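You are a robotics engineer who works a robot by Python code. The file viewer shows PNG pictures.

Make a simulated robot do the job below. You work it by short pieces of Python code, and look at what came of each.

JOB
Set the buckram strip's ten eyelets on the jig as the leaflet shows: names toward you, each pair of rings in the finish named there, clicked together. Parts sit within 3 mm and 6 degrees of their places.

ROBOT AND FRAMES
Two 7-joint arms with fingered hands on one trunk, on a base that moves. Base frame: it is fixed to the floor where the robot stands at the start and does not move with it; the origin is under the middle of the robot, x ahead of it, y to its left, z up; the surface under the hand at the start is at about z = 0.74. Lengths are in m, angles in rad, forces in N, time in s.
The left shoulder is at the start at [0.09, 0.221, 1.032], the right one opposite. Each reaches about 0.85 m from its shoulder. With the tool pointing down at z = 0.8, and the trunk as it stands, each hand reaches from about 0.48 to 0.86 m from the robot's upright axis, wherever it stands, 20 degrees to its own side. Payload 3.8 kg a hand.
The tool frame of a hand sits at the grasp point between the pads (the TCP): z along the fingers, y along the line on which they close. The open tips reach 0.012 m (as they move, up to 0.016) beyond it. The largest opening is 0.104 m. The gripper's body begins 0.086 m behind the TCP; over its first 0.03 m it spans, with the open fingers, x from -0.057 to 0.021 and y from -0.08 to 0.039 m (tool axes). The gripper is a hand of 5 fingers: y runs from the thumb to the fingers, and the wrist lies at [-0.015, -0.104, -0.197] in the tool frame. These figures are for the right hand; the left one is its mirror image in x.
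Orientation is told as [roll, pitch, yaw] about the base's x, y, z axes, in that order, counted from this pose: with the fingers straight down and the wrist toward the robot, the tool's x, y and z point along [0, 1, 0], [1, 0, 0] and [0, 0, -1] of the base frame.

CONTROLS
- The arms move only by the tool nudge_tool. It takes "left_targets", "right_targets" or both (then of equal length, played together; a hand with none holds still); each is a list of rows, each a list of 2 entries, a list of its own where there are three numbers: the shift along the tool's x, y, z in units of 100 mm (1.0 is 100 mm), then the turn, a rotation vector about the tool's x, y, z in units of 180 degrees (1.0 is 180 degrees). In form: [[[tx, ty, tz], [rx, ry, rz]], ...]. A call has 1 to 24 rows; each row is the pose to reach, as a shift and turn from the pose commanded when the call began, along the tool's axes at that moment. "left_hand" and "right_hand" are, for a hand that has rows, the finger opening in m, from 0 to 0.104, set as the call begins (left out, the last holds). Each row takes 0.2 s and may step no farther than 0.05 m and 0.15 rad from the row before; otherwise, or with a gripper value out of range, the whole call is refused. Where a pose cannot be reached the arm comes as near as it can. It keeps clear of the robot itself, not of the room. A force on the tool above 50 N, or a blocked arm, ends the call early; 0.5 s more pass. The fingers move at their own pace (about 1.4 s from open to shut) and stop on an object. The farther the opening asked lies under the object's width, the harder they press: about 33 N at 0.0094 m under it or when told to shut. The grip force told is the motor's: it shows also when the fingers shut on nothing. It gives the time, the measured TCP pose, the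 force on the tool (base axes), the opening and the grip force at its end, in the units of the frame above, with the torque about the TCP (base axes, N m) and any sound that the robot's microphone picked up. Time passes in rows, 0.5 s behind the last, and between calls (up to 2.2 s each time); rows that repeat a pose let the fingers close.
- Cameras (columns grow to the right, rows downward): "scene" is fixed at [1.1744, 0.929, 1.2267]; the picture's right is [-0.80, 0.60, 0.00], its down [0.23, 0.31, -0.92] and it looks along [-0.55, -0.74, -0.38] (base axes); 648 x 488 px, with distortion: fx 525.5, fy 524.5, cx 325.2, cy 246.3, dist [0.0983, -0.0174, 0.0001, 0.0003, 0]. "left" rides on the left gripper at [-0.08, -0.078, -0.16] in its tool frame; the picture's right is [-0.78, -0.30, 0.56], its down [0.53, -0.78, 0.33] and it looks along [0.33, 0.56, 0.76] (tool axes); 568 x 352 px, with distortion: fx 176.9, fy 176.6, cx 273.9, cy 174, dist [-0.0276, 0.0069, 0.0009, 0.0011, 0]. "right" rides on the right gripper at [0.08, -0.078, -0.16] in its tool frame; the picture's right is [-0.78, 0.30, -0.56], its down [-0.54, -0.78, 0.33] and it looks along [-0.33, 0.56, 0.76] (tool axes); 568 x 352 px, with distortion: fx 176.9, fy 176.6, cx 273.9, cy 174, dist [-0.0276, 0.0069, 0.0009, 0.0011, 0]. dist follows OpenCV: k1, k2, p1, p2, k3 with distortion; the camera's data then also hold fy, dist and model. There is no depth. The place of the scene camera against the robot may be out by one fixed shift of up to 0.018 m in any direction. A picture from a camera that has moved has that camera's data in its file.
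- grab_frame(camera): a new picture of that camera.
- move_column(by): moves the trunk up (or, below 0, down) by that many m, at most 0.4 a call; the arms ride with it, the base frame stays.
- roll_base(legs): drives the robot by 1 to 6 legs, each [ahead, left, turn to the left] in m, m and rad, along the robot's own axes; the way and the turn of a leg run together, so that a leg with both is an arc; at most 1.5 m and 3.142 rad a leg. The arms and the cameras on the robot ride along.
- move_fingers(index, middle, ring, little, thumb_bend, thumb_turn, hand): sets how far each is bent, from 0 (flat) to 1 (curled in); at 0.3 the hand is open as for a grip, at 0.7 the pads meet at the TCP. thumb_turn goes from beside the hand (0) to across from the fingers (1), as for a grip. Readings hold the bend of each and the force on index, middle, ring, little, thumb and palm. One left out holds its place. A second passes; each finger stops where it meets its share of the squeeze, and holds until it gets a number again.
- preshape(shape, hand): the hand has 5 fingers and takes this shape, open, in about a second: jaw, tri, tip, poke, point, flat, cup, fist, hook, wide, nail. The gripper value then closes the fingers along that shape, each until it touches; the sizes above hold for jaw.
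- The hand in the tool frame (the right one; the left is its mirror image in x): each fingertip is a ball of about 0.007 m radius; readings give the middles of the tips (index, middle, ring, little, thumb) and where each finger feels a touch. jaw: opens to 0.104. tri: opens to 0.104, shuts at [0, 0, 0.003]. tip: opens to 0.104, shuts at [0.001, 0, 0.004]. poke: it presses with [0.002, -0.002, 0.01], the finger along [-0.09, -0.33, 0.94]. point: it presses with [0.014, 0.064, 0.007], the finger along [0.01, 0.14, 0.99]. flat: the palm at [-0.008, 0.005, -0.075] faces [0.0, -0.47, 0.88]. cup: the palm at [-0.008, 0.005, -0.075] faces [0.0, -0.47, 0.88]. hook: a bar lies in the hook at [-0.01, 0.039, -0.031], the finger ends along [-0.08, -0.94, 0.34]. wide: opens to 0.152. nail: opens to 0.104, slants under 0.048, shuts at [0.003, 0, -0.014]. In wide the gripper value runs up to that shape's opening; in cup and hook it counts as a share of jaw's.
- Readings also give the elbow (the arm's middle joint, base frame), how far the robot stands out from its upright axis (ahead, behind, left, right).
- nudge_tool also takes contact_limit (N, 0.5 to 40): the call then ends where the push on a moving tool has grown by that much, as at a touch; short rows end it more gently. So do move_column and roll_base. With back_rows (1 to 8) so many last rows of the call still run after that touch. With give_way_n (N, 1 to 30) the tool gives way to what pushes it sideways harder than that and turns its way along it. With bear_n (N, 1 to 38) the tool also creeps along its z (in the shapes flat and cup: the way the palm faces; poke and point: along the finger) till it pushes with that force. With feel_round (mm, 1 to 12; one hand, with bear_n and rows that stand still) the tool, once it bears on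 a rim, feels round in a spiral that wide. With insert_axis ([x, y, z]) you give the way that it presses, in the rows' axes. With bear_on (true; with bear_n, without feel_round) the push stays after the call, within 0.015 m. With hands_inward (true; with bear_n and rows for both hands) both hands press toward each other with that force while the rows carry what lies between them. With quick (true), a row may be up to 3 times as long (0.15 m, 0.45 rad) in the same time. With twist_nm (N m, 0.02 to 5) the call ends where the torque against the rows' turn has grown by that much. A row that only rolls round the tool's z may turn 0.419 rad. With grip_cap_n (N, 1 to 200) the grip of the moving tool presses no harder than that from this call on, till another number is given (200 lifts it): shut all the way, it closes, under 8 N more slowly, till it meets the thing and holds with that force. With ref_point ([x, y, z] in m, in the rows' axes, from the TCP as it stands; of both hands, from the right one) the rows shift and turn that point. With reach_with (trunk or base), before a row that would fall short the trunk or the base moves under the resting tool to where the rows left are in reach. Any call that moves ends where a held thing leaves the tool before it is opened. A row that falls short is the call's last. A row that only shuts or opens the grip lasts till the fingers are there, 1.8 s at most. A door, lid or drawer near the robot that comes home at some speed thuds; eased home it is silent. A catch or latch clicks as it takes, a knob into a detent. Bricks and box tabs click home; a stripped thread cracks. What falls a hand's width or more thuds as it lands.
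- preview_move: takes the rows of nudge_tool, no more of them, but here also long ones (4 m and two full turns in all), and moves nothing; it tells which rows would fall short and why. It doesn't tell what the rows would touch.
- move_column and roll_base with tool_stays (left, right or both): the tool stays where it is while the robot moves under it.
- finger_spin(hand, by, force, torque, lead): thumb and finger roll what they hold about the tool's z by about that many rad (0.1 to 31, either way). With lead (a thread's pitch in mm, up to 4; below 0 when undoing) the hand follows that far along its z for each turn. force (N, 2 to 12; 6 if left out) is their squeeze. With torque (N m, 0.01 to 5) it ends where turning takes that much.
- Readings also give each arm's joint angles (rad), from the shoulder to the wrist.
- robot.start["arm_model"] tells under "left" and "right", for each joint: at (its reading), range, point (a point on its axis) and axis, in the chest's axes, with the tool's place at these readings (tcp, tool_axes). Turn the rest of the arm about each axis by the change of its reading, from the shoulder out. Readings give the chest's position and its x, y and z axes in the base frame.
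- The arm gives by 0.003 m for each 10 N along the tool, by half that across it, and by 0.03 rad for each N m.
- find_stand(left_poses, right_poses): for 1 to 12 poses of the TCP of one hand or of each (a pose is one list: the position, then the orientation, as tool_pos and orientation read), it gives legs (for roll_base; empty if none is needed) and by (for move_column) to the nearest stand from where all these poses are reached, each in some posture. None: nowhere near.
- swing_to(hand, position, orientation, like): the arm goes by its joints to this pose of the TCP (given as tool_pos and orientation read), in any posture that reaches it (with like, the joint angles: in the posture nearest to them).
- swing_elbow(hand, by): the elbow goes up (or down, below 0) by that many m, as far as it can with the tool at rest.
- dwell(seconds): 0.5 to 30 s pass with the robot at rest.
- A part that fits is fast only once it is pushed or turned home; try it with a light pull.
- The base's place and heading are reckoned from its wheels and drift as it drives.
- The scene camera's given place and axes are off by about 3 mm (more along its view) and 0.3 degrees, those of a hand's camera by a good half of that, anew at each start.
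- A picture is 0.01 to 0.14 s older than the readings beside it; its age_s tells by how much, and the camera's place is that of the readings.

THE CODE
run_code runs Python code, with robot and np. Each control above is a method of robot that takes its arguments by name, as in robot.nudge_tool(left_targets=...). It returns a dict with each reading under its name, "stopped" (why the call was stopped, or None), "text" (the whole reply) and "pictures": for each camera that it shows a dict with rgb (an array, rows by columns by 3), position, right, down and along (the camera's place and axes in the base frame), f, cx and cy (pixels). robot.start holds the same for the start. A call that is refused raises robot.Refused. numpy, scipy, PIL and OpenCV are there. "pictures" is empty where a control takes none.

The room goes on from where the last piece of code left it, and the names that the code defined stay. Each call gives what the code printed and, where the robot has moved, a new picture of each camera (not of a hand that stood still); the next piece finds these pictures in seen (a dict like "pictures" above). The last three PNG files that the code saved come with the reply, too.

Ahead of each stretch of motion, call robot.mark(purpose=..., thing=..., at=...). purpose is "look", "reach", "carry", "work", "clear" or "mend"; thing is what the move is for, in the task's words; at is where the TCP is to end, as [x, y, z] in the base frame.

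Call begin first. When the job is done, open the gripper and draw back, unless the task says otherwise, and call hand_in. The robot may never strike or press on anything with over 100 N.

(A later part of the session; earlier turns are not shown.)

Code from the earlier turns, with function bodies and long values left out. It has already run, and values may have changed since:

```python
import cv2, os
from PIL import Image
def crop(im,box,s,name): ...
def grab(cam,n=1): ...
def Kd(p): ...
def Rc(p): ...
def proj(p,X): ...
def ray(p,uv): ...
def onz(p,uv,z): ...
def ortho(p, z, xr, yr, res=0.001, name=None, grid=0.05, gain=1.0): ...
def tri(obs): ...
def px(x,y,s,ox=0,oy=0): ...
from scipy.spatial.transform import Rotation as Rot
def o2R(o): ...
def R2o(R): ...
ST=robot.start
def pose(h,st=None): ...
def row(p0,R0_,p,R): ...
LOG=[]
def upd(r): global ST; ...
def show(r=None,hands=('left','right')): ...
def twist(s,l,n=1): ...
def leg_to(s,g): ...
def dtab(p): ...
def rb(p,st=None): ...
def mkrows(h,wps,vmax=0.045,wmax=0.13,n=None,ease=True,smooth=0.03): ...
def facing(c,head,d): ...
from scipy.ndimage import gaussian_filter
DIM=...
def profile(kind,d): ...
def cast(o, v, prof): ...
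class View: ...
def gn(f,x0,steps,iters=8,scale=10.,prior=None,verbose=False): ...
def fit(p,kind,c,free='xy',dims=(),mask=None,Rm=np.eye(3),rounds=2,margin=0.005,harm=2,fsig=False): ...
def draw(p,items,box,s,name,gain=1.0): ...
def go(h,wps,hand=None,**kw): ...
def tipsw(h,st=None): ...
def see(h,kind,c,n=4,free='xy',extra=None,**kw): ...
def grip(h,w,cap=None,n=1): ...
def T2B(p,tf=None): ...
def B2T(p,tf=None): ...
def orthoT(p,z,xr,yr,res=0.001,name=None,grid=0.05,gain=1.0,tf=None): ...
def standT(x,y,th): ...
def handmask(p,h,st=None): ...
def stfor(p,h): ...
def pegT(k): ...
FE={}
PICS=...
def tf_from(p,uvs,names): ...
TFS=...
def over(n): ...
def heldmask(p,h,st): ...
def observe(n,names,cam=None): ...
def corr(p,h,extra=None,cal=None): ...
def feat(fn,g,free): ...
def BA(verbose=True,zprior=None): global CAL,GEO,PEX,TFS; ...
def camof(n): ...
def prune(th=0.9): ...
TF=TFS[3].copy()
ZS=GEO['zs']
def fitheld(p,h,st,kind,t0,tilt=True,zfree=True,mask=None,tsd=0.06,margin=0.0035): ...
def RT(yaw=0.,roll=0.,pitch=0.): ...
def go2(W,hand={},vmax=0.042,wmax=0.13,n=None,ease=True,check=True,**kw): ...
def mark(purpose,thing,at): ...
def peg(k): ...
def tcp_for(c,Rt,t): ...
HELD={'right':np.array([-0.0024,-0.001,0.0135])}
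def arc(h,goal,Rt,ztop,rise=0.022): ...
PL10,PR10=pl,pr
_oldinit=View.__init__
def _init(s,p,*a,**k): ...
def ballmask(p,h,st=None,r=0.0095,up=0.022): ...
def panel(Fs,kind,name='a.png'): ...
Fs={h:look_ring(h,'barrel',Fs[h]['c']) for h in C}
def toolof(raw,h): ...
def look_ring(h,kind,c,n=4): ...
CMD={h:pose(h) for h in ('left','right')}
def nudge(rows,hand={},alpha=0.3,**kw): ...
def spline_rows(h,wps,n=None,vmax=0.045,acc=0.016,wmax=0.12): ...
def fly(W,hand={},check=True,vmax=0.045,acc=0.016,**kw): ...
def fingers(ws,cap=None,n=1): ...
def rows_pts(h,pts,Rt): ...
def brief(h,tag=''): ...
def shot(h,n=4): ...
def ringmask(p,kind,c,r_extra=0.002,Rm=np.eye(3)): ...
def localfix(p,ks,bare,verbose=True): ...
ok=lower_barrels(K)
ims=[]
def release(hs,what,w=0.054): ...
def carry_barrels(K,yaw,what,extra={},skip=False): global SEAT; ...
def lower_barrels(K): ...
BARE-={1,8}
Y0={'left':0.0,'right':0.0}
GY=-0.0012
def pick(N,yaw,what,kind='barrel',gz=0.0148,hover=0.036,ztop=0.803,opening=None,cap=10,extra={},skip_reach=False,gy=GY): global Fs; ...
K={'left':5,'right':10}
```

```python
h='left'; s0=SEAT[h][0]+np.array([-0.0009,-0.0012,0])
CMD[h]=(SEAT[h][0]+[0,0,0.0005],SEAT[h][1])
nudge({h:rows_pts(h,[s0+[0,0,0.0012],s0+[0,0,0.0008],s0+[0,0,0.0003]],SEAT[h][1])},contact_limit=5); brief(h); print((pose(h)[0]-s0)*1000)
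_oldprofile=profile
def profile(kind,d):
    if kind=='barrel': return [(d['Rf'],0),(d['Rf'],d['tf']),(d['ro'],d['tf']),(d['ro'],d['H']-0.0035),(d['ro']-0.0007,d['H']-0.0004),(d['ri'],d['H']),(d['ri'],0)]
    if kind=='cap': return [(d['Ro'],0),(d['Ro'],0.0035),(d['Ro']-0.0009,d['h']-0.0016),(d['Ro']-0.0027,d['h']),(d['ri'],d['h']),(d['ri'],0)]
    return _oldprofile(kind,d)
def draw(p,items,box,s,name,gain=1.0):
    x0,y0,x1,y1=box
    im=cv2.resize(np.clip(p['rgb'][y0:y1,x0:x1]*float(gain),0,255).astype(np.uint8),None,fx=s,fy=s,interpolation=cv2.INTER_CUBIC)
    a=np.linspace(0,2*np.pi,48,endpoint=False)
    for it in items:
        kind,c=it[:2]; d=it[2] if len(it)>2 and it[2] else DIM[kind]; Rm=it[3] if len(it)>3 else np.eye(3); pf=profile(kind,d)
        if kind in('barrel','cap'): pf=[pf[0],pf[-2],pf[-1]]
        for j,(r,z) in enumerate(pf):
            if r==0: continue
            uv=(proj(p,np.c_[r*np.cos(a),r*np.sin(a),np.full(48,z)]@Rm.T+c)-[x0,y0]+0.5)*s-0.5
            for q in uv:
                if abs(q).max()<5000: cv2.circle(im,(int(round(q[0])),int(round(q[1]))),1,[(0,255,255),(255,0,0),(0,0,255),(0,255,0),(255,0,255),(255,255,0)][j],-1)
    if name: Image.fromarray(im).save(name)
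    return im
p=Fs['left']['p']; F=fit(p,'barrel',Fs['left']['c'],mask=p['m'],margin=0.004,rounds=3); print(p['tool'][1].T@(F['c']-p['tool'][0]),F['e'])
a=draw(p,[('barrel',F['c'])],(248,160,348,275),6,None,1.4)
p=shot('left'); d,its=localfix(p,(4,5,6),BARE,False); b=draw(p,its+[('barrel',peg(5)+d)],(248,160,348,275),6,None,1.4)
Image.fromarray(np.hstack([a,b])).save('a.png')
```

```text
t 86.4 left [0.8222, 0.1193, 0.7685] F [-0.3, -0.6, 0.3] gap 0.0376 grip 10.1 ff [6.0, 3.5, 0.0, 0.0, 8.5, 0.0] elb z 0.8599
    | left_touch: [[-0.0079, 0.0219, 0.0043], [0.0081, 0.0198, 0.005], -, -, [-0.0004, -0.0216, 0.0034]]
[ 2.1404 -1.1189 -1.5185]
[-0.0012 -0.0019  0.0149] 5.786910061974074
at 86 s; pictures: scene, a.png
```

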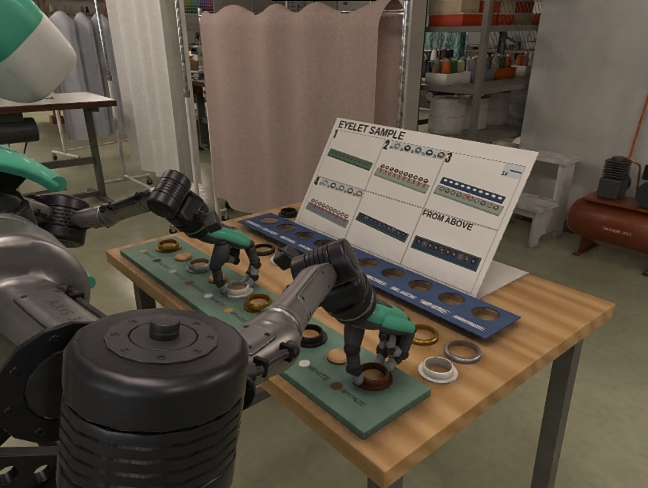

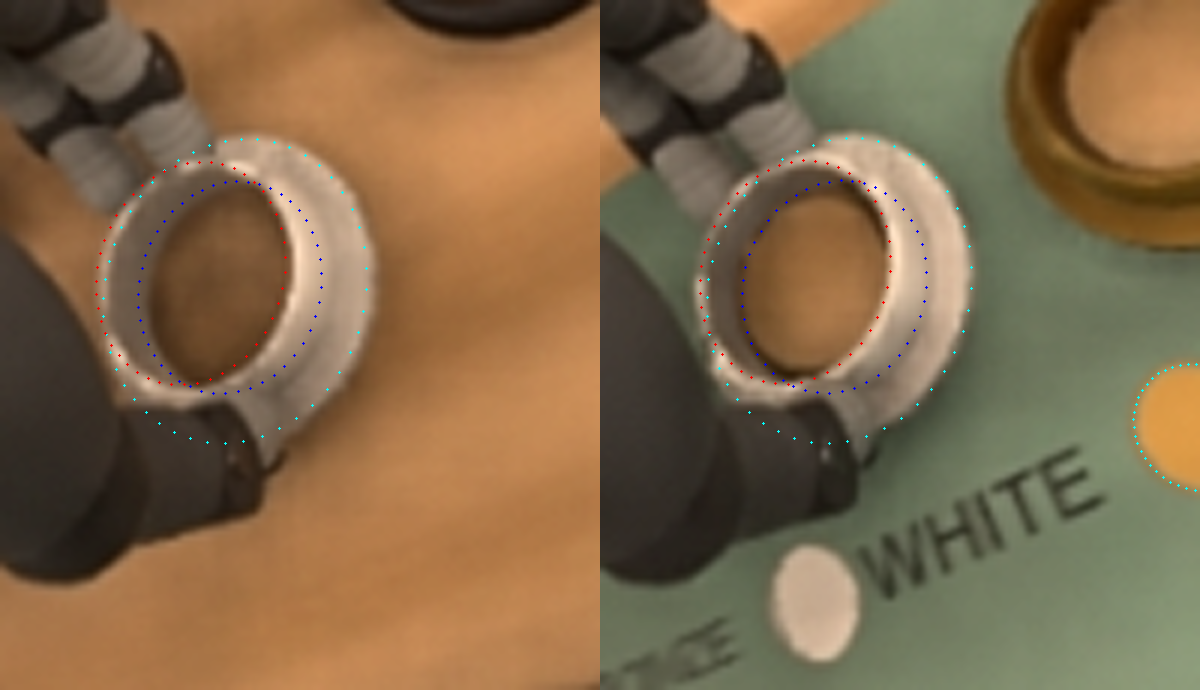

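```python
MODE='plain'
_res0=View.res
def _init(s,p,kind,c,Rm=np.eye(3),*a,**k):
    _oldinit(s,p,kind,c,Rm,*a,**k); s.orth=False
    if hasattr(s,'Y') and s.ok and MODE=='orth':
        idx,X=cast(Rm.T@(s.o-c),s.v@Rm,profile(kind,DIM[kind]))
        bg=((idx<0).reshape(s.shape[0]//s.ss,s.ss,s.shape[1]//s.ss,s.ss).mean((1,3))>0.99)
        bg=cv2.erode(bg.astype(np.uint8),np.ones((3,3)))[s.m]>0
        if bg.sum()>10:
            u=np.median(s.Y[bg]/np.linalg.norm(s.Y[bg],axis=1,keepdims=True),0); u/=np.linalg.norm(u)
            s.Y=(s.Y-np.outer(s.Y@u,u))*2.0; s.orth=True
View.__init__=_init
def _res(s,c,Rm=np.eye(3),d=None,img=False,sig=None):
    if not s.orth: return _res0(s,c,Rm,d,img,sig)
    prof=profile(s.kind,d or DIM[s.kind]); idx,X=cast(Rm.T@(s.o-c),s.v@Rm,prof)
    r=np.hypot(X[:,0],X[:,1])+1e-9; ca=X[:,0]/r; sa=X[:,1]/r; cols=[(idx<0)*1.]
    for k in range(len(prof)-1):
        m=idx==k; cols+=[m*1.,m*ca,m*sa]
    B=np.stack(cols,-1).astype(np.float32).reshape(s.shape[0]//s.ss,s.ss,s.shape[1]//s.ss,s.ss,-1).mean((1,3))
    sg=(sig or s.sig)*1.15; B=gaussian_filter(B,(sg,sg,0),mode='nearest')[s.m].astype(float)
    co=np.linalg.solve(B.T@B+0.02*np.eye(B.shape[1]),B.T@s.Y)
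    return (B@co-s.Y).ravel()
View.res=_res
ims=[]
for MODE in ('plain','orth'):
    p=Fs['left']['p']; F=fit(p,'barrel',Fs['left']['c'],mask=p['m'],margin=0.004,rounds=3); print(MODE,p['tool'][1].T@(F['c']-p['tool'][0]),F['e'])
    ims.append(draw(p,[('barrel',F['c'])],(248,160,348,275),6,None,1.4))
    for q,n in ((PL10,'c_whiteL'),(PL10,'c_nickelM'),(PL10,'b_nickelM'),(PR10,'c_whiteR'),(PR10,'c_nickelM'),(PL10,'c_bronzeM'),(PL10,'b_brassL')):
        F=fit(q,FE[n][0],T2B(FE[n][1]),margin=0.004,mask=q['m']); print('   ',n,((F['c']-T2B(FE[n][1]))*1000).round(1),round(F['e'],1))
MODE='plain'
Image.fromarray(np.hstack(ims)).save('a.png')
```

```text
plain [-0.0012 -0.0019  0.0149] 5.786910061974074
    c_whiteL [ 0.2 -0.6  0. ] 4.8
    c_nickelM [-0.5  0.7  0. ] 8.8
    b_nickelM [ 0.4 -1.1  0. ] 4.6
    c_whiteR [-0.1  0.8  0. ] 4.1
    c_nickelM [-1.2  2.2  0. ] 5.8
    c_bronzeM [ 0.5 -0.8  0. ] 4.5
    b_brassL [-0.4 -1.5  0. ] 2.4
orth [-0.0025 -0.0033  0.0149] 3.532518341544085
    c_whiteL [ 0.3 -0.5  0. ] 3.4
    c_nickelM [-0.7  0.8  0. ] 6.6
    b_nickelM [ 0.3 -0.9  0. ] 3.7
    c_whiteR [-0.1  0.8  0. ] 2.9
    c_nickelM [-1.4  2.1  0. ] 3.9
    c_bronzeM [ 0.4 -0.9  0. ] 2.4
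    b_brassL [ 0.4 -1.1  0. ] 1.6
at 86 s; pictures: a.png
```

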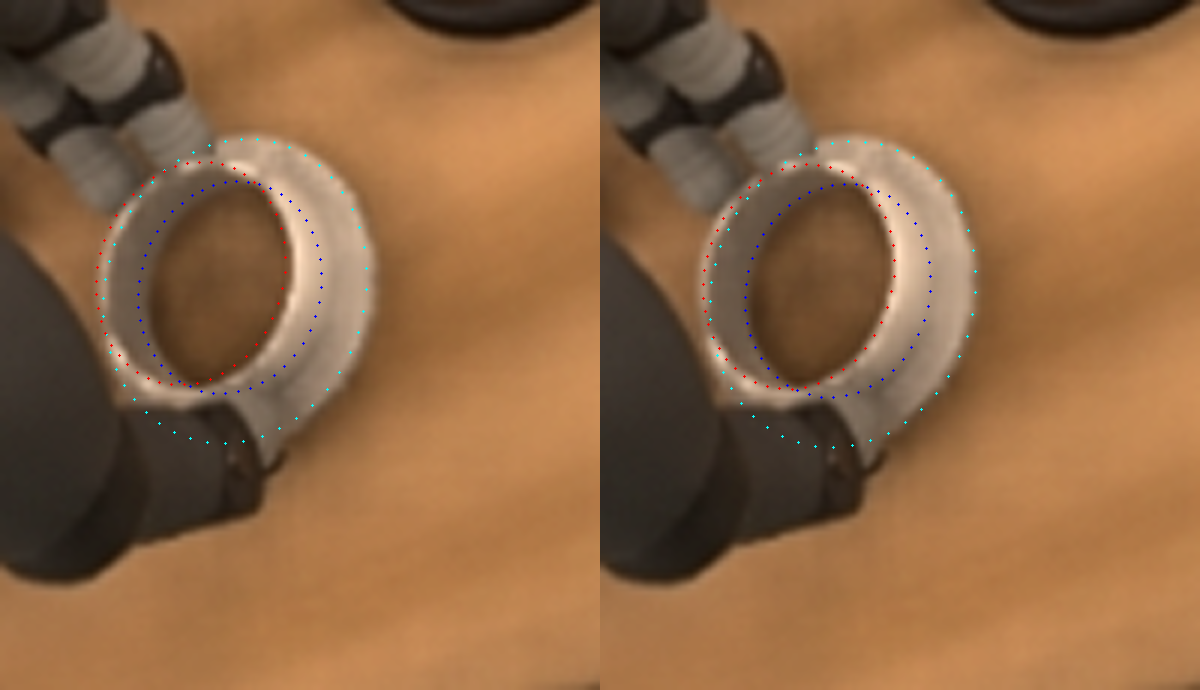

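```python
LM={'left':'plain','right':'plain'}
def look_ring(h,kind,c,n=4):
    global MODE
    p=shot(h,n); MODE=LM[h]
    try: F=fit(p,kind,c,mask=p['m'],margin=0.004,rounds=3)
    finally: MODE='plain'
    p0,R_=p['tool']; F['t']=R_.T@(F['c']-p0); F['p']=p
    return F
_pick=pick
def pick(N,*a,**k):
    for h,n in N.items(): LM[h]='orth' if ('white' in n or 'nickel' in n) else 'plain'
    return _pick(N,*a,**k)
release(['left','right'],'white barrel ring on peg 5, bronze barrel ring on peg 10')
pick({'left':'b_bronzeM','right':'b_whiteR'},Y0,'bronze barrel ring (left hand) and white barrel ring (right hand)')
print(B2T(ST['left_elbow']))
K={'left':4,'right':9}
carry_barrels(K,Y0,'bronze barrel ring to peg 4 (BRONZE), white barrel ring to peg 9 (WHITE)')
print(lower_barrels(K))
```

```text
left b_bronzeM seen-expected [ 1.2 -0.9  0. ] e 3.1
right b_whiteR seen-expected [-0.7 -0.4  0. ] e 3.5
  at grip height [-0.1 -1.5 15.8] e 2.9 F [0.2, 0.0, 0.2] [0.1, 0.0, 0.0, 0.1, 0.0, 0.0]
  at grip height [ 0.2 -3.6 15. ] e 3.4 F [-0.1, -0.3, 0.3] [0.0, 0.0, 0.0, 0.0, 0.1, 0.0]
 t 92.7 left [0.7183, 0.1691, 0.7566] F [0.5, -0.1, 0.5] gap 0.0368 grip 7.4 ff [4.2, 2.9, 0.0, 0.0, 6.9, 0.1] elb z 0.8746
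    | left_mean force: [-0.15, -0.09, 0.31]
    | left_touch: [[-0.0084, 0.0203, 0.0038], [0.007, 0.0199, 0.0041], -, -, [-0.001, -0.0224, 0.004]]
  held [-0.3 -3.1 15.6] e 2.5
 t 92.7 right [0.6672, 0.5039, 0.756] F [0.6, 0.2, -0.3] gap 0.0371 grip 10.3 ff [6.0, 4.3, 0.0, 0.0, 10.2, 0.1] elb z 1.0295
    | right_mean force: [0.02, -0.16, 0.07]
    | right_touch: [[0.0072, 0.0198, 0.0048], [-0.0083, 0.0198, 0.004], -, -, [0.0, -0.0231, 0.0039]]
  held [ 0.  -1.6 15.1] e 2.8
[-0.1579  0.2746  0.8746]
left peg 4 offset [ 0.5 -0.7  0. ] 3 held now [ 0.3 -2.7 15.6] gap 0.0376 grip 7.2
right peg 9 offset [0.8 0.3 0. ] 3 held now [ 0.  -1.6 15.1] gap 0.0369 grip 10.3
 t 96.4 left [0.8297, 0.0499, 0.7697] F [-0.9, 0.7, -0.1] gap 0.0376 grip 6.8 ff [5.1, 3.0, 0.0, 0.1, 6.5, 0.0] elb z 0.8719
    | left_touch: [[-0.0086, 0.0203, 0.0049], [0.0072, 0.0195, 0.0032], -, -, [-0.0013, -0.0234, 0.0043]]
   off seat mm [-1.  -0.2 -1. ]
 t 96.4 right [0.7854, 0.4082, 0.7708] F [0.4, -0.3, 1.0] gap 0.0373 grip 9.6 ff [5.3, 4.4, 0.0, 0.0, 9.4, 0.1] elb z 1.0281
    | right_touch: [[0.008, 0.0199, 0.0041], [-0.0084, 0.0202, 0.0039], -, -, [-0.0017, -0.0224, 0.0038]]
   off seat mm [2.3 0.  0.6]
True
at 96 s; pictures: scene, right, left, a.png, b.png, c.png
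```

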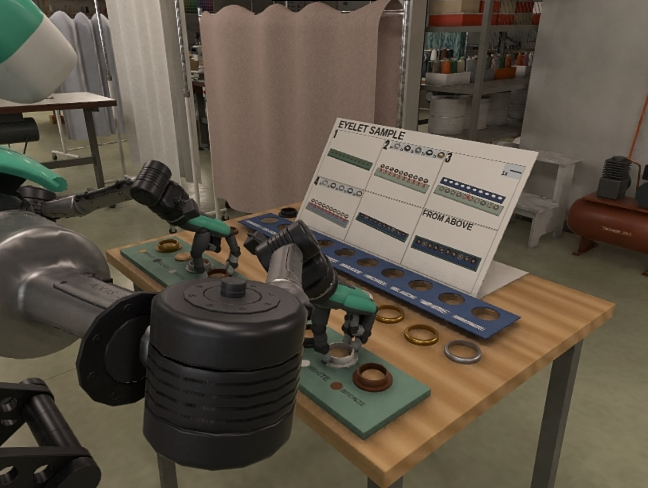

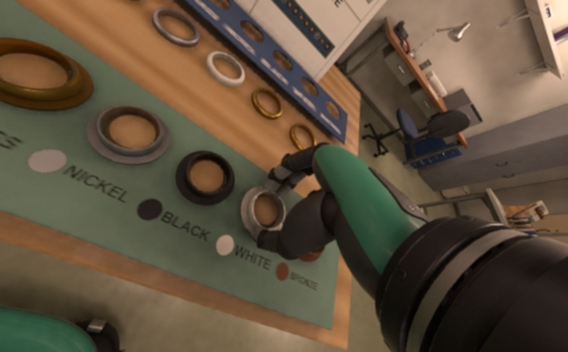

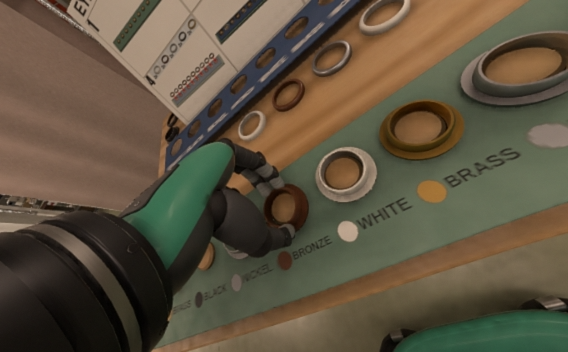

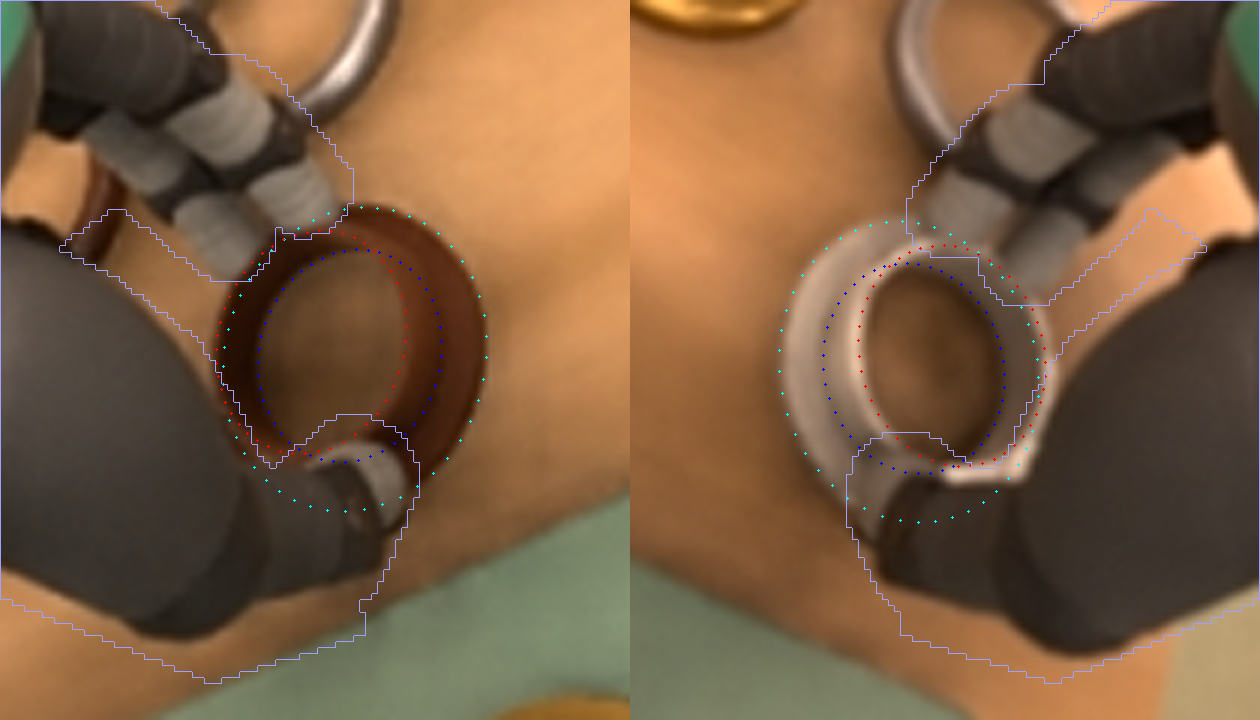

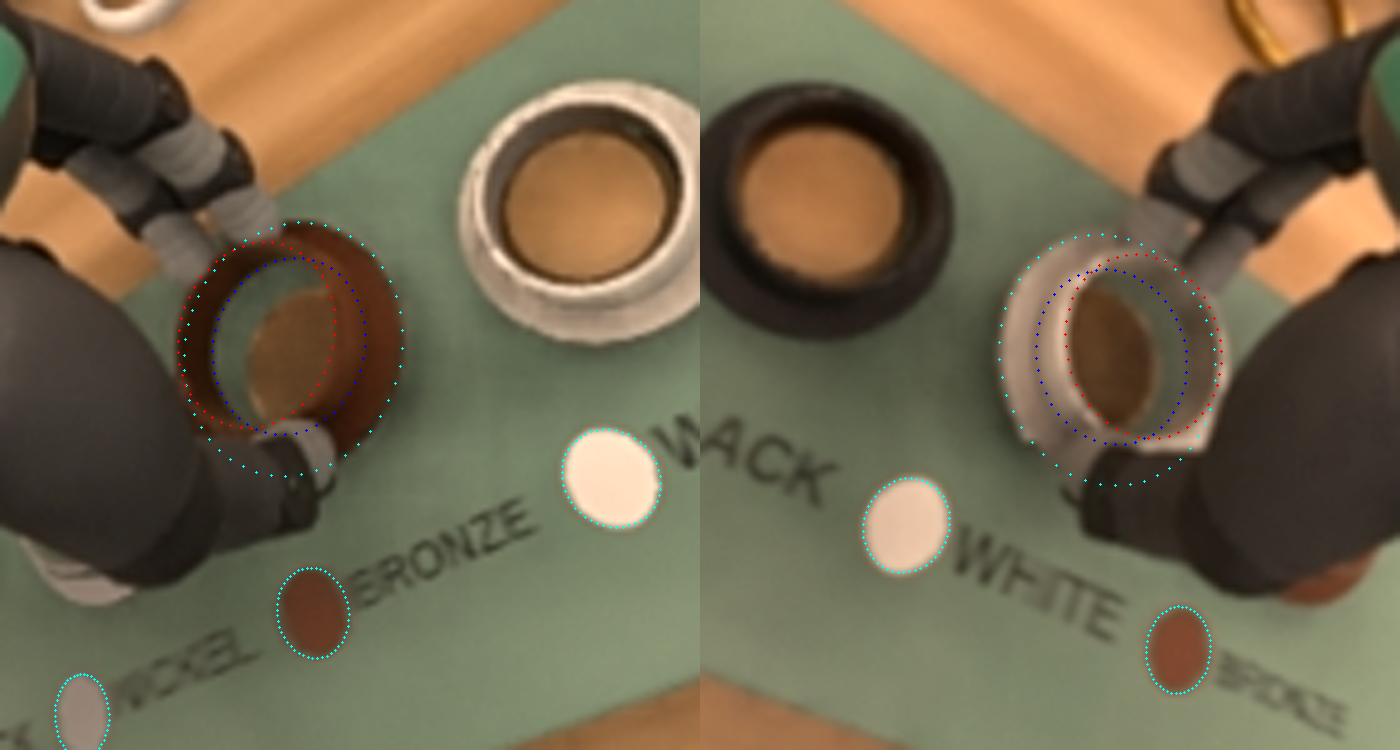

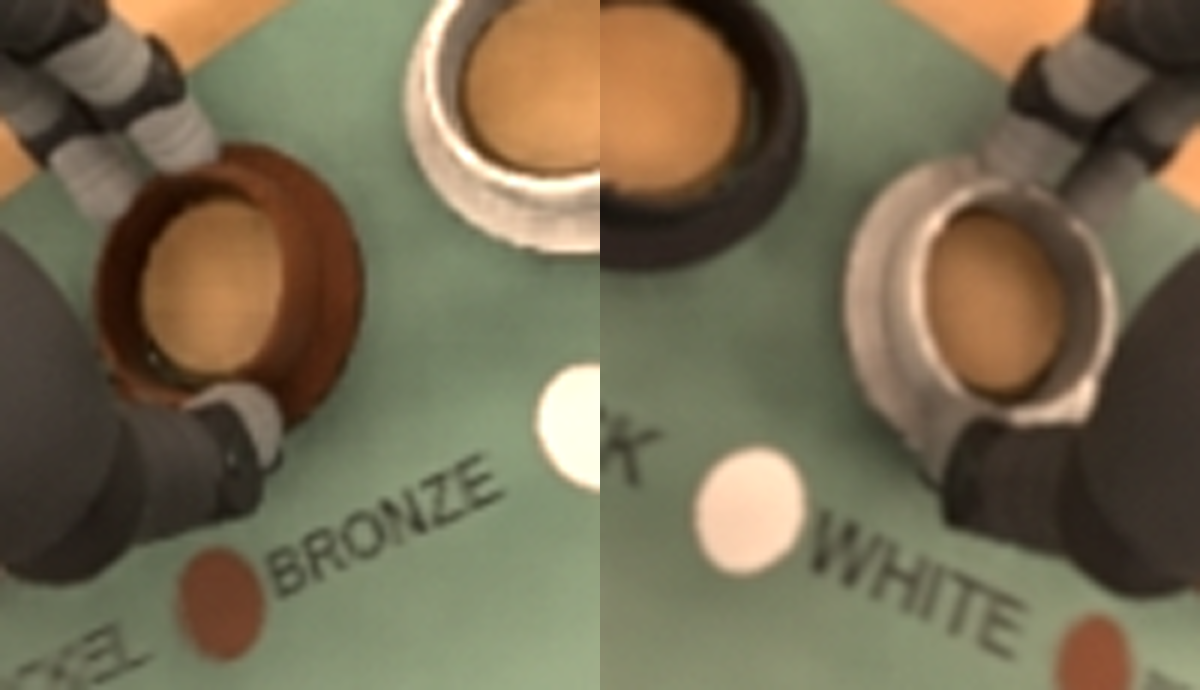

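```python
def edgeT(p,z,axis,pos,rng,tf=None,half=0.012,mask=None):
    """find a blue/wood edge near coordinate pos along axis (0: X, 1: Y) in the table frame"""
    out=[]
    for s in rng:
        u=np.linspace(pos-half,pos+half,61); pts=np.zeros((61,5,3)); pts[...,axis]=u[:,None]; pts[...,1-axis]=s+np.linspace(-0.004,0.004,5)[None]; pts[...,2]=z
        uv=proj(p,T2B(pts,tf)).astype(np.float32)
        if uv.min()<2 or uv[...,0].max()>565 or uv[...,1].max()>349: continue
        if mask is not None and mask[np.round(uv[...,1]).astype(int),np.round(uv[...,0]).astype(int)].any(): continue
        v=cv2.remap(p['f32'].astype(np.float32),uv[...,0],uv[...,1],cv2.INTER_LINEAR).mean(1); b=v[:,2]-0.45*v[:,0]
        g=np.abs(np.gradient(gaussian_filter(b,1.5))); i=g.argmax(); w=np.where(g>0.5*g[i],g,0)*(np.abs(np.arange(61)-i)<9)
        out.append((s,(w@u)/w.sum()))
    return np.array(out)
for n in ('L9','R9','L8','R8','R5','R3','R2','L1'):
    p=camof(n); tf=TFS[PICS[n][2]]; h=PICS[n][1]; m=handmask(p,h,stfor(PICS[n][0],h)); o=[n]
    for nm,ax,pos,rng in (('front',0,0.215,np.arange(-0.34,0.35,0.04)),('back',0,0.319,np.arange(-0.34,0.35,0.04)),('left',1,0.368,np.arange(0.23,0.31,0.02)),('right',1,-0.368,np.arange(0.23,0.31,0.02))):
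        e=edgeT(p,ZS,ax,pos,rng,tf,0.008,m)
        if len(e): o.append((nm,len(e),round(float(np.median(e[:,1])),4)))
    print(o)
a=orthoT(camof('R3'),ZS,(0.15,0.5),(0.1,0.45),0.0005,None,0.025,1.3,TFS[1]); b=orthoT(camof('R5'),ZS,(0.15,0.5),(-0.45,-0.1),0.0005,None,0.025,1.3,TFS[2])
Image.fromarray(np.hstack([a,b])).save('a.png')
print('leaflet foot',B2T(onz(camof('R3'),[px(240,505,2.6)],0.745)[0],TFS[1]),B2T(onz(camof('R5'),[px(922,688,5)],0.745)[0],TFS[2]))
print('robot',B2T(np.r_[ST['robot x, y, heading'][:2],0]))
```

```text
['L9', ('front', 14, 0.2133), ('back', 13, 0.323), ('left', 4, 0.3713)]
['R9', ('front', 12, 0.2115), ('back', 11, 0.3248), ('right', 3, -0.364)]
['L8', ('front', 18, 0.2133), ('back', 12, 0.3251), ('left', 2, 0.3627), ('right', 1, -0.3716)]
['R8', ('front', 13, 0.2129), ('back', 18, 0.3198), ('right', 4, -0.3713)]
['R5', ('front', 5, 0.2131), ('back', 9, 0.3198), ('right', 3, -0.3709)]
['R3', ('front', 5, 0.2159), ('back', 4, 0.3206), ('left', 4, 0.3697)]
['R2', ('front', 18, 0.2119), ('back', 18, 0.3202), ('left', 3, 0.3702), ('right', 4, -0.3729)]
['L1', ('front', 15, 0.214), ('back', 12, 0.3199), ('right', 2, -0.3731)]
leaflet foot [0.3393 0.2895 0.745 ] [ 0.3355 -0.2672  0.745 ]
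robot [-0.4934  0.0063  0.    ]
at 96 s; pictures: a.png
```

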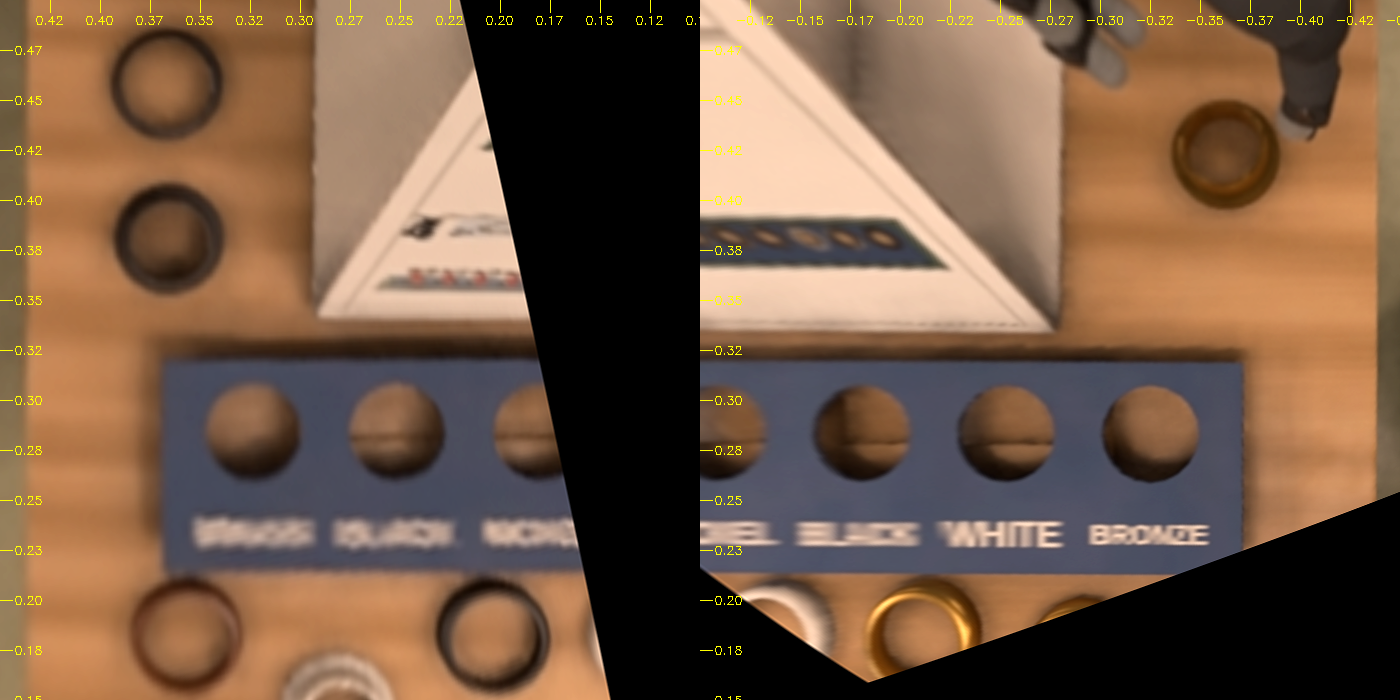

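```python
release(['left','right'],'bronze barrel ring on peg 4, white barrel ring on peg 9')
cB=T2B(FE['b_blackL'][1]); fw=np.array([np.cos(TF[2]),np.sin(TF[2]),0])
print(robot.preview_move(left_targets=rows_pts('left',[cB-0.105*fw+[0,0,0.0148]],RT(0.5)))['text'].split('\n')[0])
mark('reach','black barrel ring beside the leaflet',cB+[0,0,0.0148])
fly({'left':arc('left',cB-0.105*fw+[0,0,0.062],RT(0.5),0.81),'right':[(CMD['right'][0]+[0,0,0.04],RT(0))]})
def roll(legs,**kw):
    s0=ST['robot x, y, heading']; r=upd(robot.roll_base(legs=legs,**kw)); s1=r['robot x, y, heading']
    dR=Rot.from_euler('z',s1[2]-s0[2]).as_matrix()
    for h in CMD:
        p=dR@(CMD[h][0]-[s0[0],s0[1],0])+[s1[0],s1[1],0]; pm,Rm=pose(h); CMD[h]=(p+0.4*(pm-p),Rot.from_matrix([dR@CMD[h][1],Rm]).mean().as_matrix())
    if r['stopped']: print('STOP:',r['stopped'])
    print('robot in T',B2T(np.r_[s1[:2],0]),s1[2]-TF[2]); return r
roll([[0.105,0,0]]); show()
LM['left']='plain'; F=look_ring('left','barrel',cB); print((F['c']-cB)*1000,F['e'],F['t']); panel({'left':F},'barrel')
```

```text
every row is in reach
robot in T [-0.3924  0.0085  0.    ] -0.008968461392333538
t 102.4 stopped None base [1.2082, 0.2019, -3.018]
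  left [0.4993, -0.2498, 0.8064] [0.0, -0.007, -2.515] F [-0.3, 0.4, -0.3] gap 0.0535 grip 0.0 elbow [0.9137, -0.1912, 0.9463] q [1.454, 0.552, -0.759, 0.948, 0.527, -1.288, 0.689]
  right [0.6813, 0.3972, 0.8116] [0.005, -0.007, -3.008] F [0.3, 0.0, 0.4] gap 0.0537 grip 0.1 elbow [0.9847, 0.6884, 1.033] q [2.002, 1.433, -1.789, 2.309, -2.152, 1.103, -2.121]
[-4.4447 -0.6754  0.    ] 3.097873513532955 [-0.0018  0.0054  0.0655]
at 102 s; pictures: scene, right, left, a.png
```

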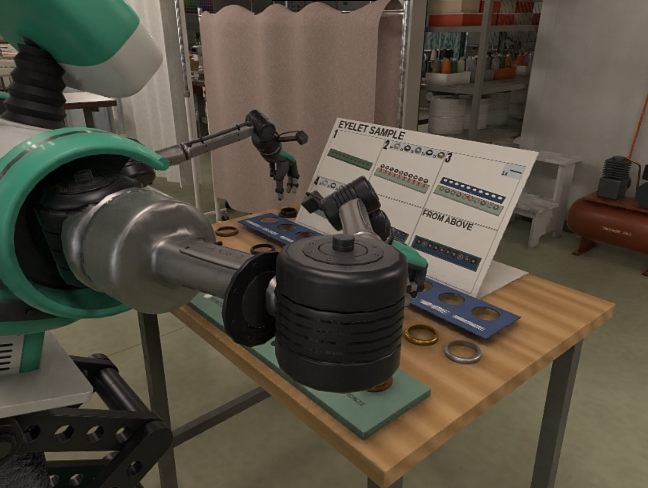

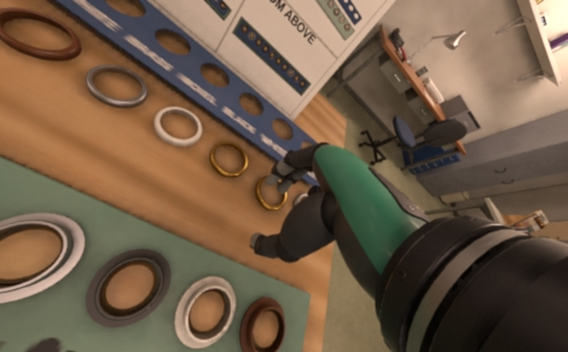

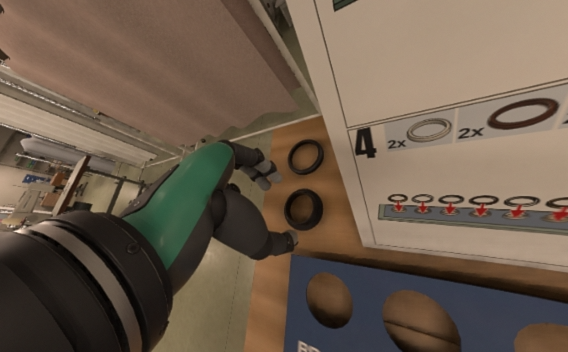

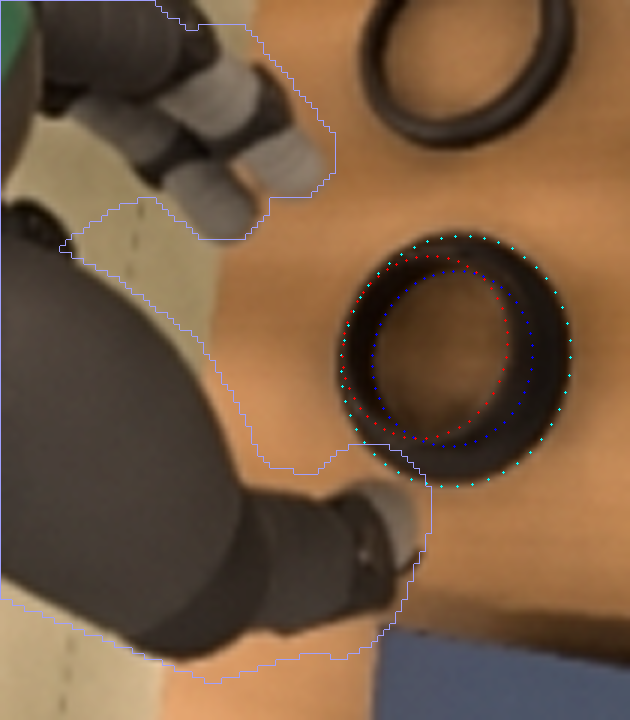

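```python
for h in ('left','right'):
    pc,Rc_=toolof(grab(h),h); print(h,'cam',pc,R2o(Rc_),'cmd',CMD[h][0],R2o(CMD[h][1]),'read',pose(h)[0])
print(ST['chest position'],ST['chest axes'],LOG[-2]['chest position'],LOG[-2]['chest axes'],LOG[-2]['left_tool_pos'],LOG[-2]['left_orientation'],LOG[-2]['right_orientation'])
p=shot('left',8)
for n in ('b_blackL','c_blackF','h1'):
    kind,c=FE[n]; c=T2B(c); F=fit(p,kind,c,mask=p['m'],margin=0.004,rounds=3); G=fit(p,kind,F['c'],free='xyz',mask=p['m'],margin=0.004); print(n,(F['c']-c)*1000,(G['c']-c)*1000)
p=shot('right',8); MODE='orth'
for n in ('c_whiteR','c_nickelM','c_bronzeM'):
    kind,c=FE[n]; c=T2B(c); F=fit(p,kind,c,mask=p['m'],margin=0.004,rounds=3); G=fit(p,kind,F['c'],free='xyz',mask=p['m'],margin=0.004); print(n,(F['c']-c)*1000,(G['c']-c)*1000)
MODE='plain'
```

```text
left cam [ 0.4976 -0.2506  0.8092] [ 0.0001 -0.0073 -2.5137] cmd [ 0.4997 -0.2504  0.8052] [-0.0002 -0.0039 -2.514 ] read [ 0.4993 -0.2498  0.8064]
right cam [0.6817 0.3982 0.8123] [ 0.0034 -0.0069 -3.0093] cmd [0.6832 0.3957 0.8109] [ 0.0034 -0.0042 -3.0097] read [0.6813 0.3972 0.8116]
[1.1548, 0.1994, 1.0412] [[-0.9507, -0.1204, -0.2856], [0.1256, -0.9921, 0.0], [-0.2834, -0.0358, 0.9583]] [1.2571, 0.2116, 1.0401] [[-0.9503, -0.1215, -0.2866], [0.1268, -0.9919, 0.0], [-0.2843, -0.0363, 0.958]] [0.5995, -0.2367, 0.8074] [-0.001, -0.003, -2.512] [0.006, -0.005, -3.007]
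b_blackL [-4.4801 -0.5709  0.    ] [-3.8225  1.6321  3.7528]
c_blackF [0.5251 0.9705 0.    ] [0.5251 0.9705 0.    ]
h1 [0.6595 0.9634 0.    ] [0.6595 0.9634 0.    ]
c_whiteR [ 1.8071 -0.7365  0.    ] [ 3.0161 -0.0372  1.8096]
c_nickelM [0.4621 1.2809 0.    ] [1.0142 1.8703 0.762 ]
c_bronzeM [ 1.9153 -0.1726  0.    ] [2.2914 0.5454 0.7741]
at 102 s; pictures: none, as the robot has not moved
```

```python
F=look_ring('left','barrel',cB); FE['b_blackL']=('barrel',B2T(F['c'])); cB=F['c']; print(FE['b_blackL'])
fly({'left':[(tcp_for(cB,RT(0.5),[0,GY,0.033]),RT(0.5))]},acc=0.012)
pick({'left':'b_blackL'},{'left':0.5},'black barrel ring',skip_reach=True)
```

```text
('barrel', array([0.3742, 0.3653, 0.741 ]))
left b_blackL seen-expected [-0.1  0.3  0. ] e 3.1
  at grip height [-0.5 -1.1 15.6] e 2.9 F [-0.6, -0.6, 0.0] [0.0, 0.1, 0.0, 0.1, 0.0, 0.1]
 t 106.2 left [0.4938, -0.2535, 0.7575] F [-1.0, 0.4, 0.6] gap 0.0377 grip 10.7 ff [5.5, 4.2, 0.0, 0.0, 9.1, 0.1] elb z 0.934
    | left_mean force: [0.07, -0.17, 0.51]
    | left_touch: [[-0.0077, 0.02, 0.004], [0.0088, 0.0193, 0.0037], -, -, [-0.0008, -0.0241, 0.0049]]
  held [-1.9 -2.9 16.4] e 2.3
at 106 s; pictures: scene, left, a.png
```

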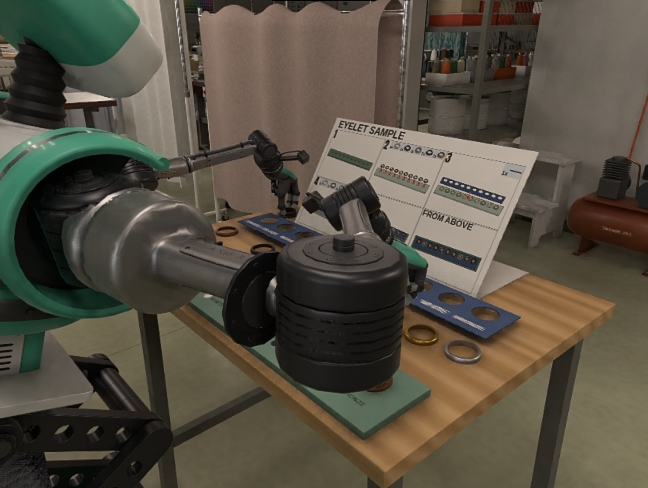

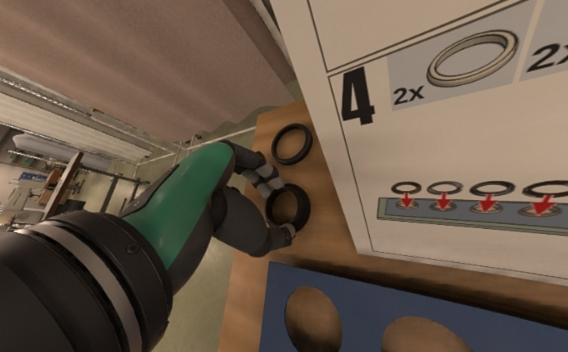

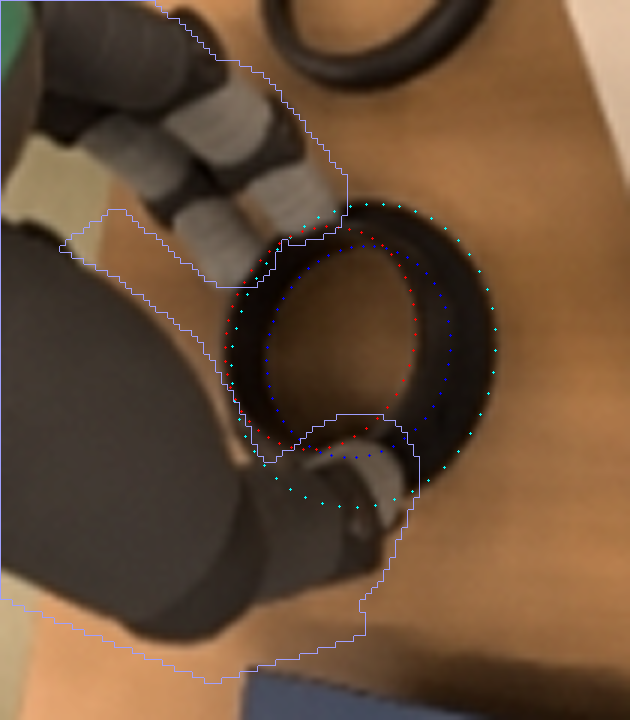

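```python
hovB=tcp_for(peg(2),RT(0),HELD['left'])
mark('carry','black barrel ring, to peg 2 (BLACK)',hovB)
p0=CMD['left'][0]
fly({'left':[(p0+[0,0,0.04],RT(0.5)),(p0-0.02*fw+[0,0,0.055],RT(0.45)),(T2B([0.2,0.30,0.812]),RT(0.15))]})
roll([[-0.098,0,0]])
K={'left':2}
fly({'left':[(hovB+0.02*fw+[0,0,0.034],RT(0)),(hovB+[0,0,0.016],RT(0))]})
carry_barrels(K,Y0,'',skip=True)
print(lower_barrels(K))
```

```text
robot in T [-0.4945  0.0078  0.    ] -0.004968461392333534
left peg 2 offset [ 0.8 -0.4  0. ] 3 held now [-2.5 -3.3 16.4] gap 0.0357 grip 10.0
STOP: stopped in row 6 (left hand): the force on the tool changed by as much as was asked; the commanded pose now lies on the row's line, as far along as the tool got
 t 113.7 left [0.85, -0.0925, 0.7723] F [-0.5, -0.7, 2.0] gap 0.0356 grip 10.0 ff [5.1, 3.5, 0.0, 0.0, 8.9, 0.0] elb z 0.9469
    | left_touch: [[-0.0082, 0.0202, 0.0035], [0.0069, 0.0188, 0.005], -, -, [-0.0008, -0.0226, 0.0047]]
    | stopped in row 6 (left hand): the force on the tool changed by as much as was asked; the commanded pose now lies on the row's line, as far along as the tool got
   off seat mm [-1.1  1.8  0.9]
True
at 114 s; pictures: scene, right, left, b.png, c.png
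```

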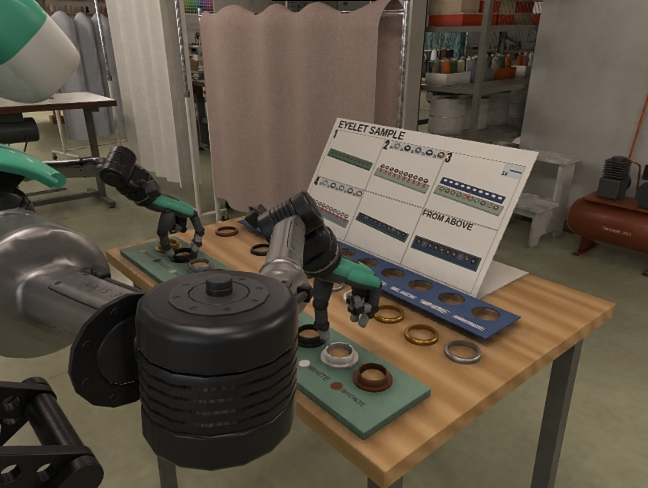

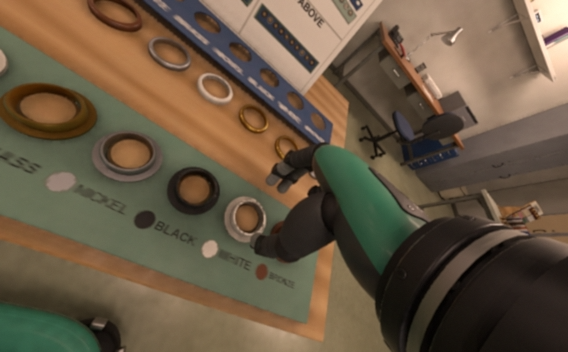

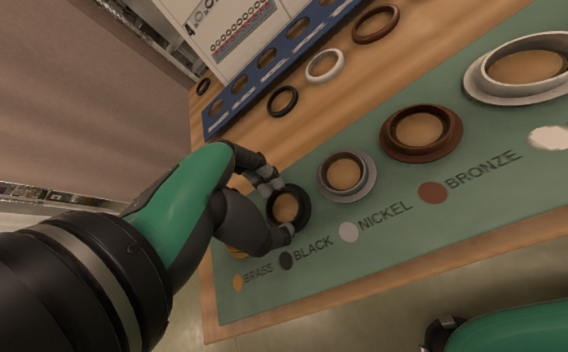

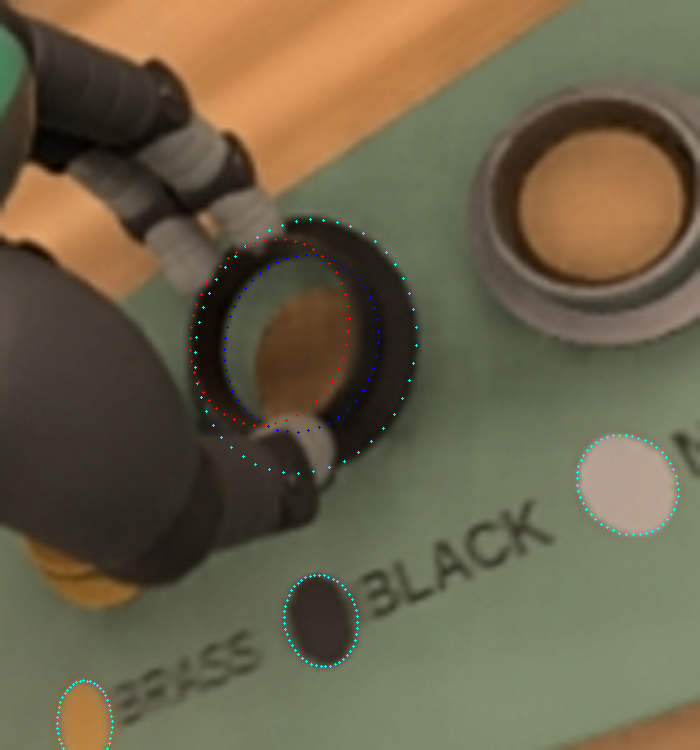

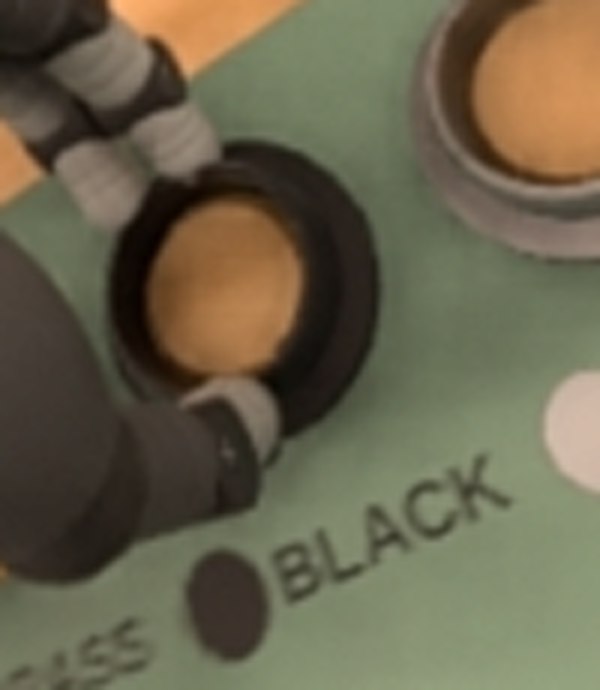

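```python
release(['left'],'black barrel ring on peg 2')
PJ={'right':shot('right',6)}
SY={'left':0.305,'right':-0.305}; SX=0.2665
mark('reach','buckram strip, both hands',T2B([SX,SY['right'],0.7605]))
fly({h:arc(h,T2B([SX-0.005,SY[h],0.825]),RT(0),0.825) for h in SY})
for h in SY: upd(robot.preshape(shape='wide',hand=h))
fly({h:[(T2B([SX,SY[h],0.79]),RT(0))] for h in SY},hand={h:0.119 for h in SY},acc=0.006)
for h in SY: brief(h); print(ST[h+'_fingertips'],ST[h+'_orientation'])
```

```text
t 121.3 left [0.5942, -0.1794, 0.7897] F [-0.2, 0.3, -0.7] gap 0.1212 grip 1.4 ff [0.0, 0.0, 0.1, 0.0, 0.0, 0.1] elb z 0.9286
[[-0.0068, 0.0662, -0.0024], [0.0115, 0.0669, -0.0006], [0.0269, 0.0674, -0.0042], [0.0425, 0.0635, -0.0244], [-0.0006, -0.0674, -0.0037]] [0.0, -0.004, -3.011]
 t 121.3 right [0.5121, 0.4283, 0.7896] F [-0.3, 0.1, 1.0] gap 0.1224 grip 0.0 ff [0.1, 0.1, 0.1, 0.0, 0.0, 0.0] elb z 1.0231
[[0.0064, 0.0661, -0.0006], [-0.0116, 0.068, -0.0005], [-0.0274, 0.0673, -0.0038], [-0.0429, 0.0631, -0.0235], [0.0006, -0.0688, -0.0024]] [-0.001, -0.001, -3.009]
at 121 s; pictures: scene, right, left
```

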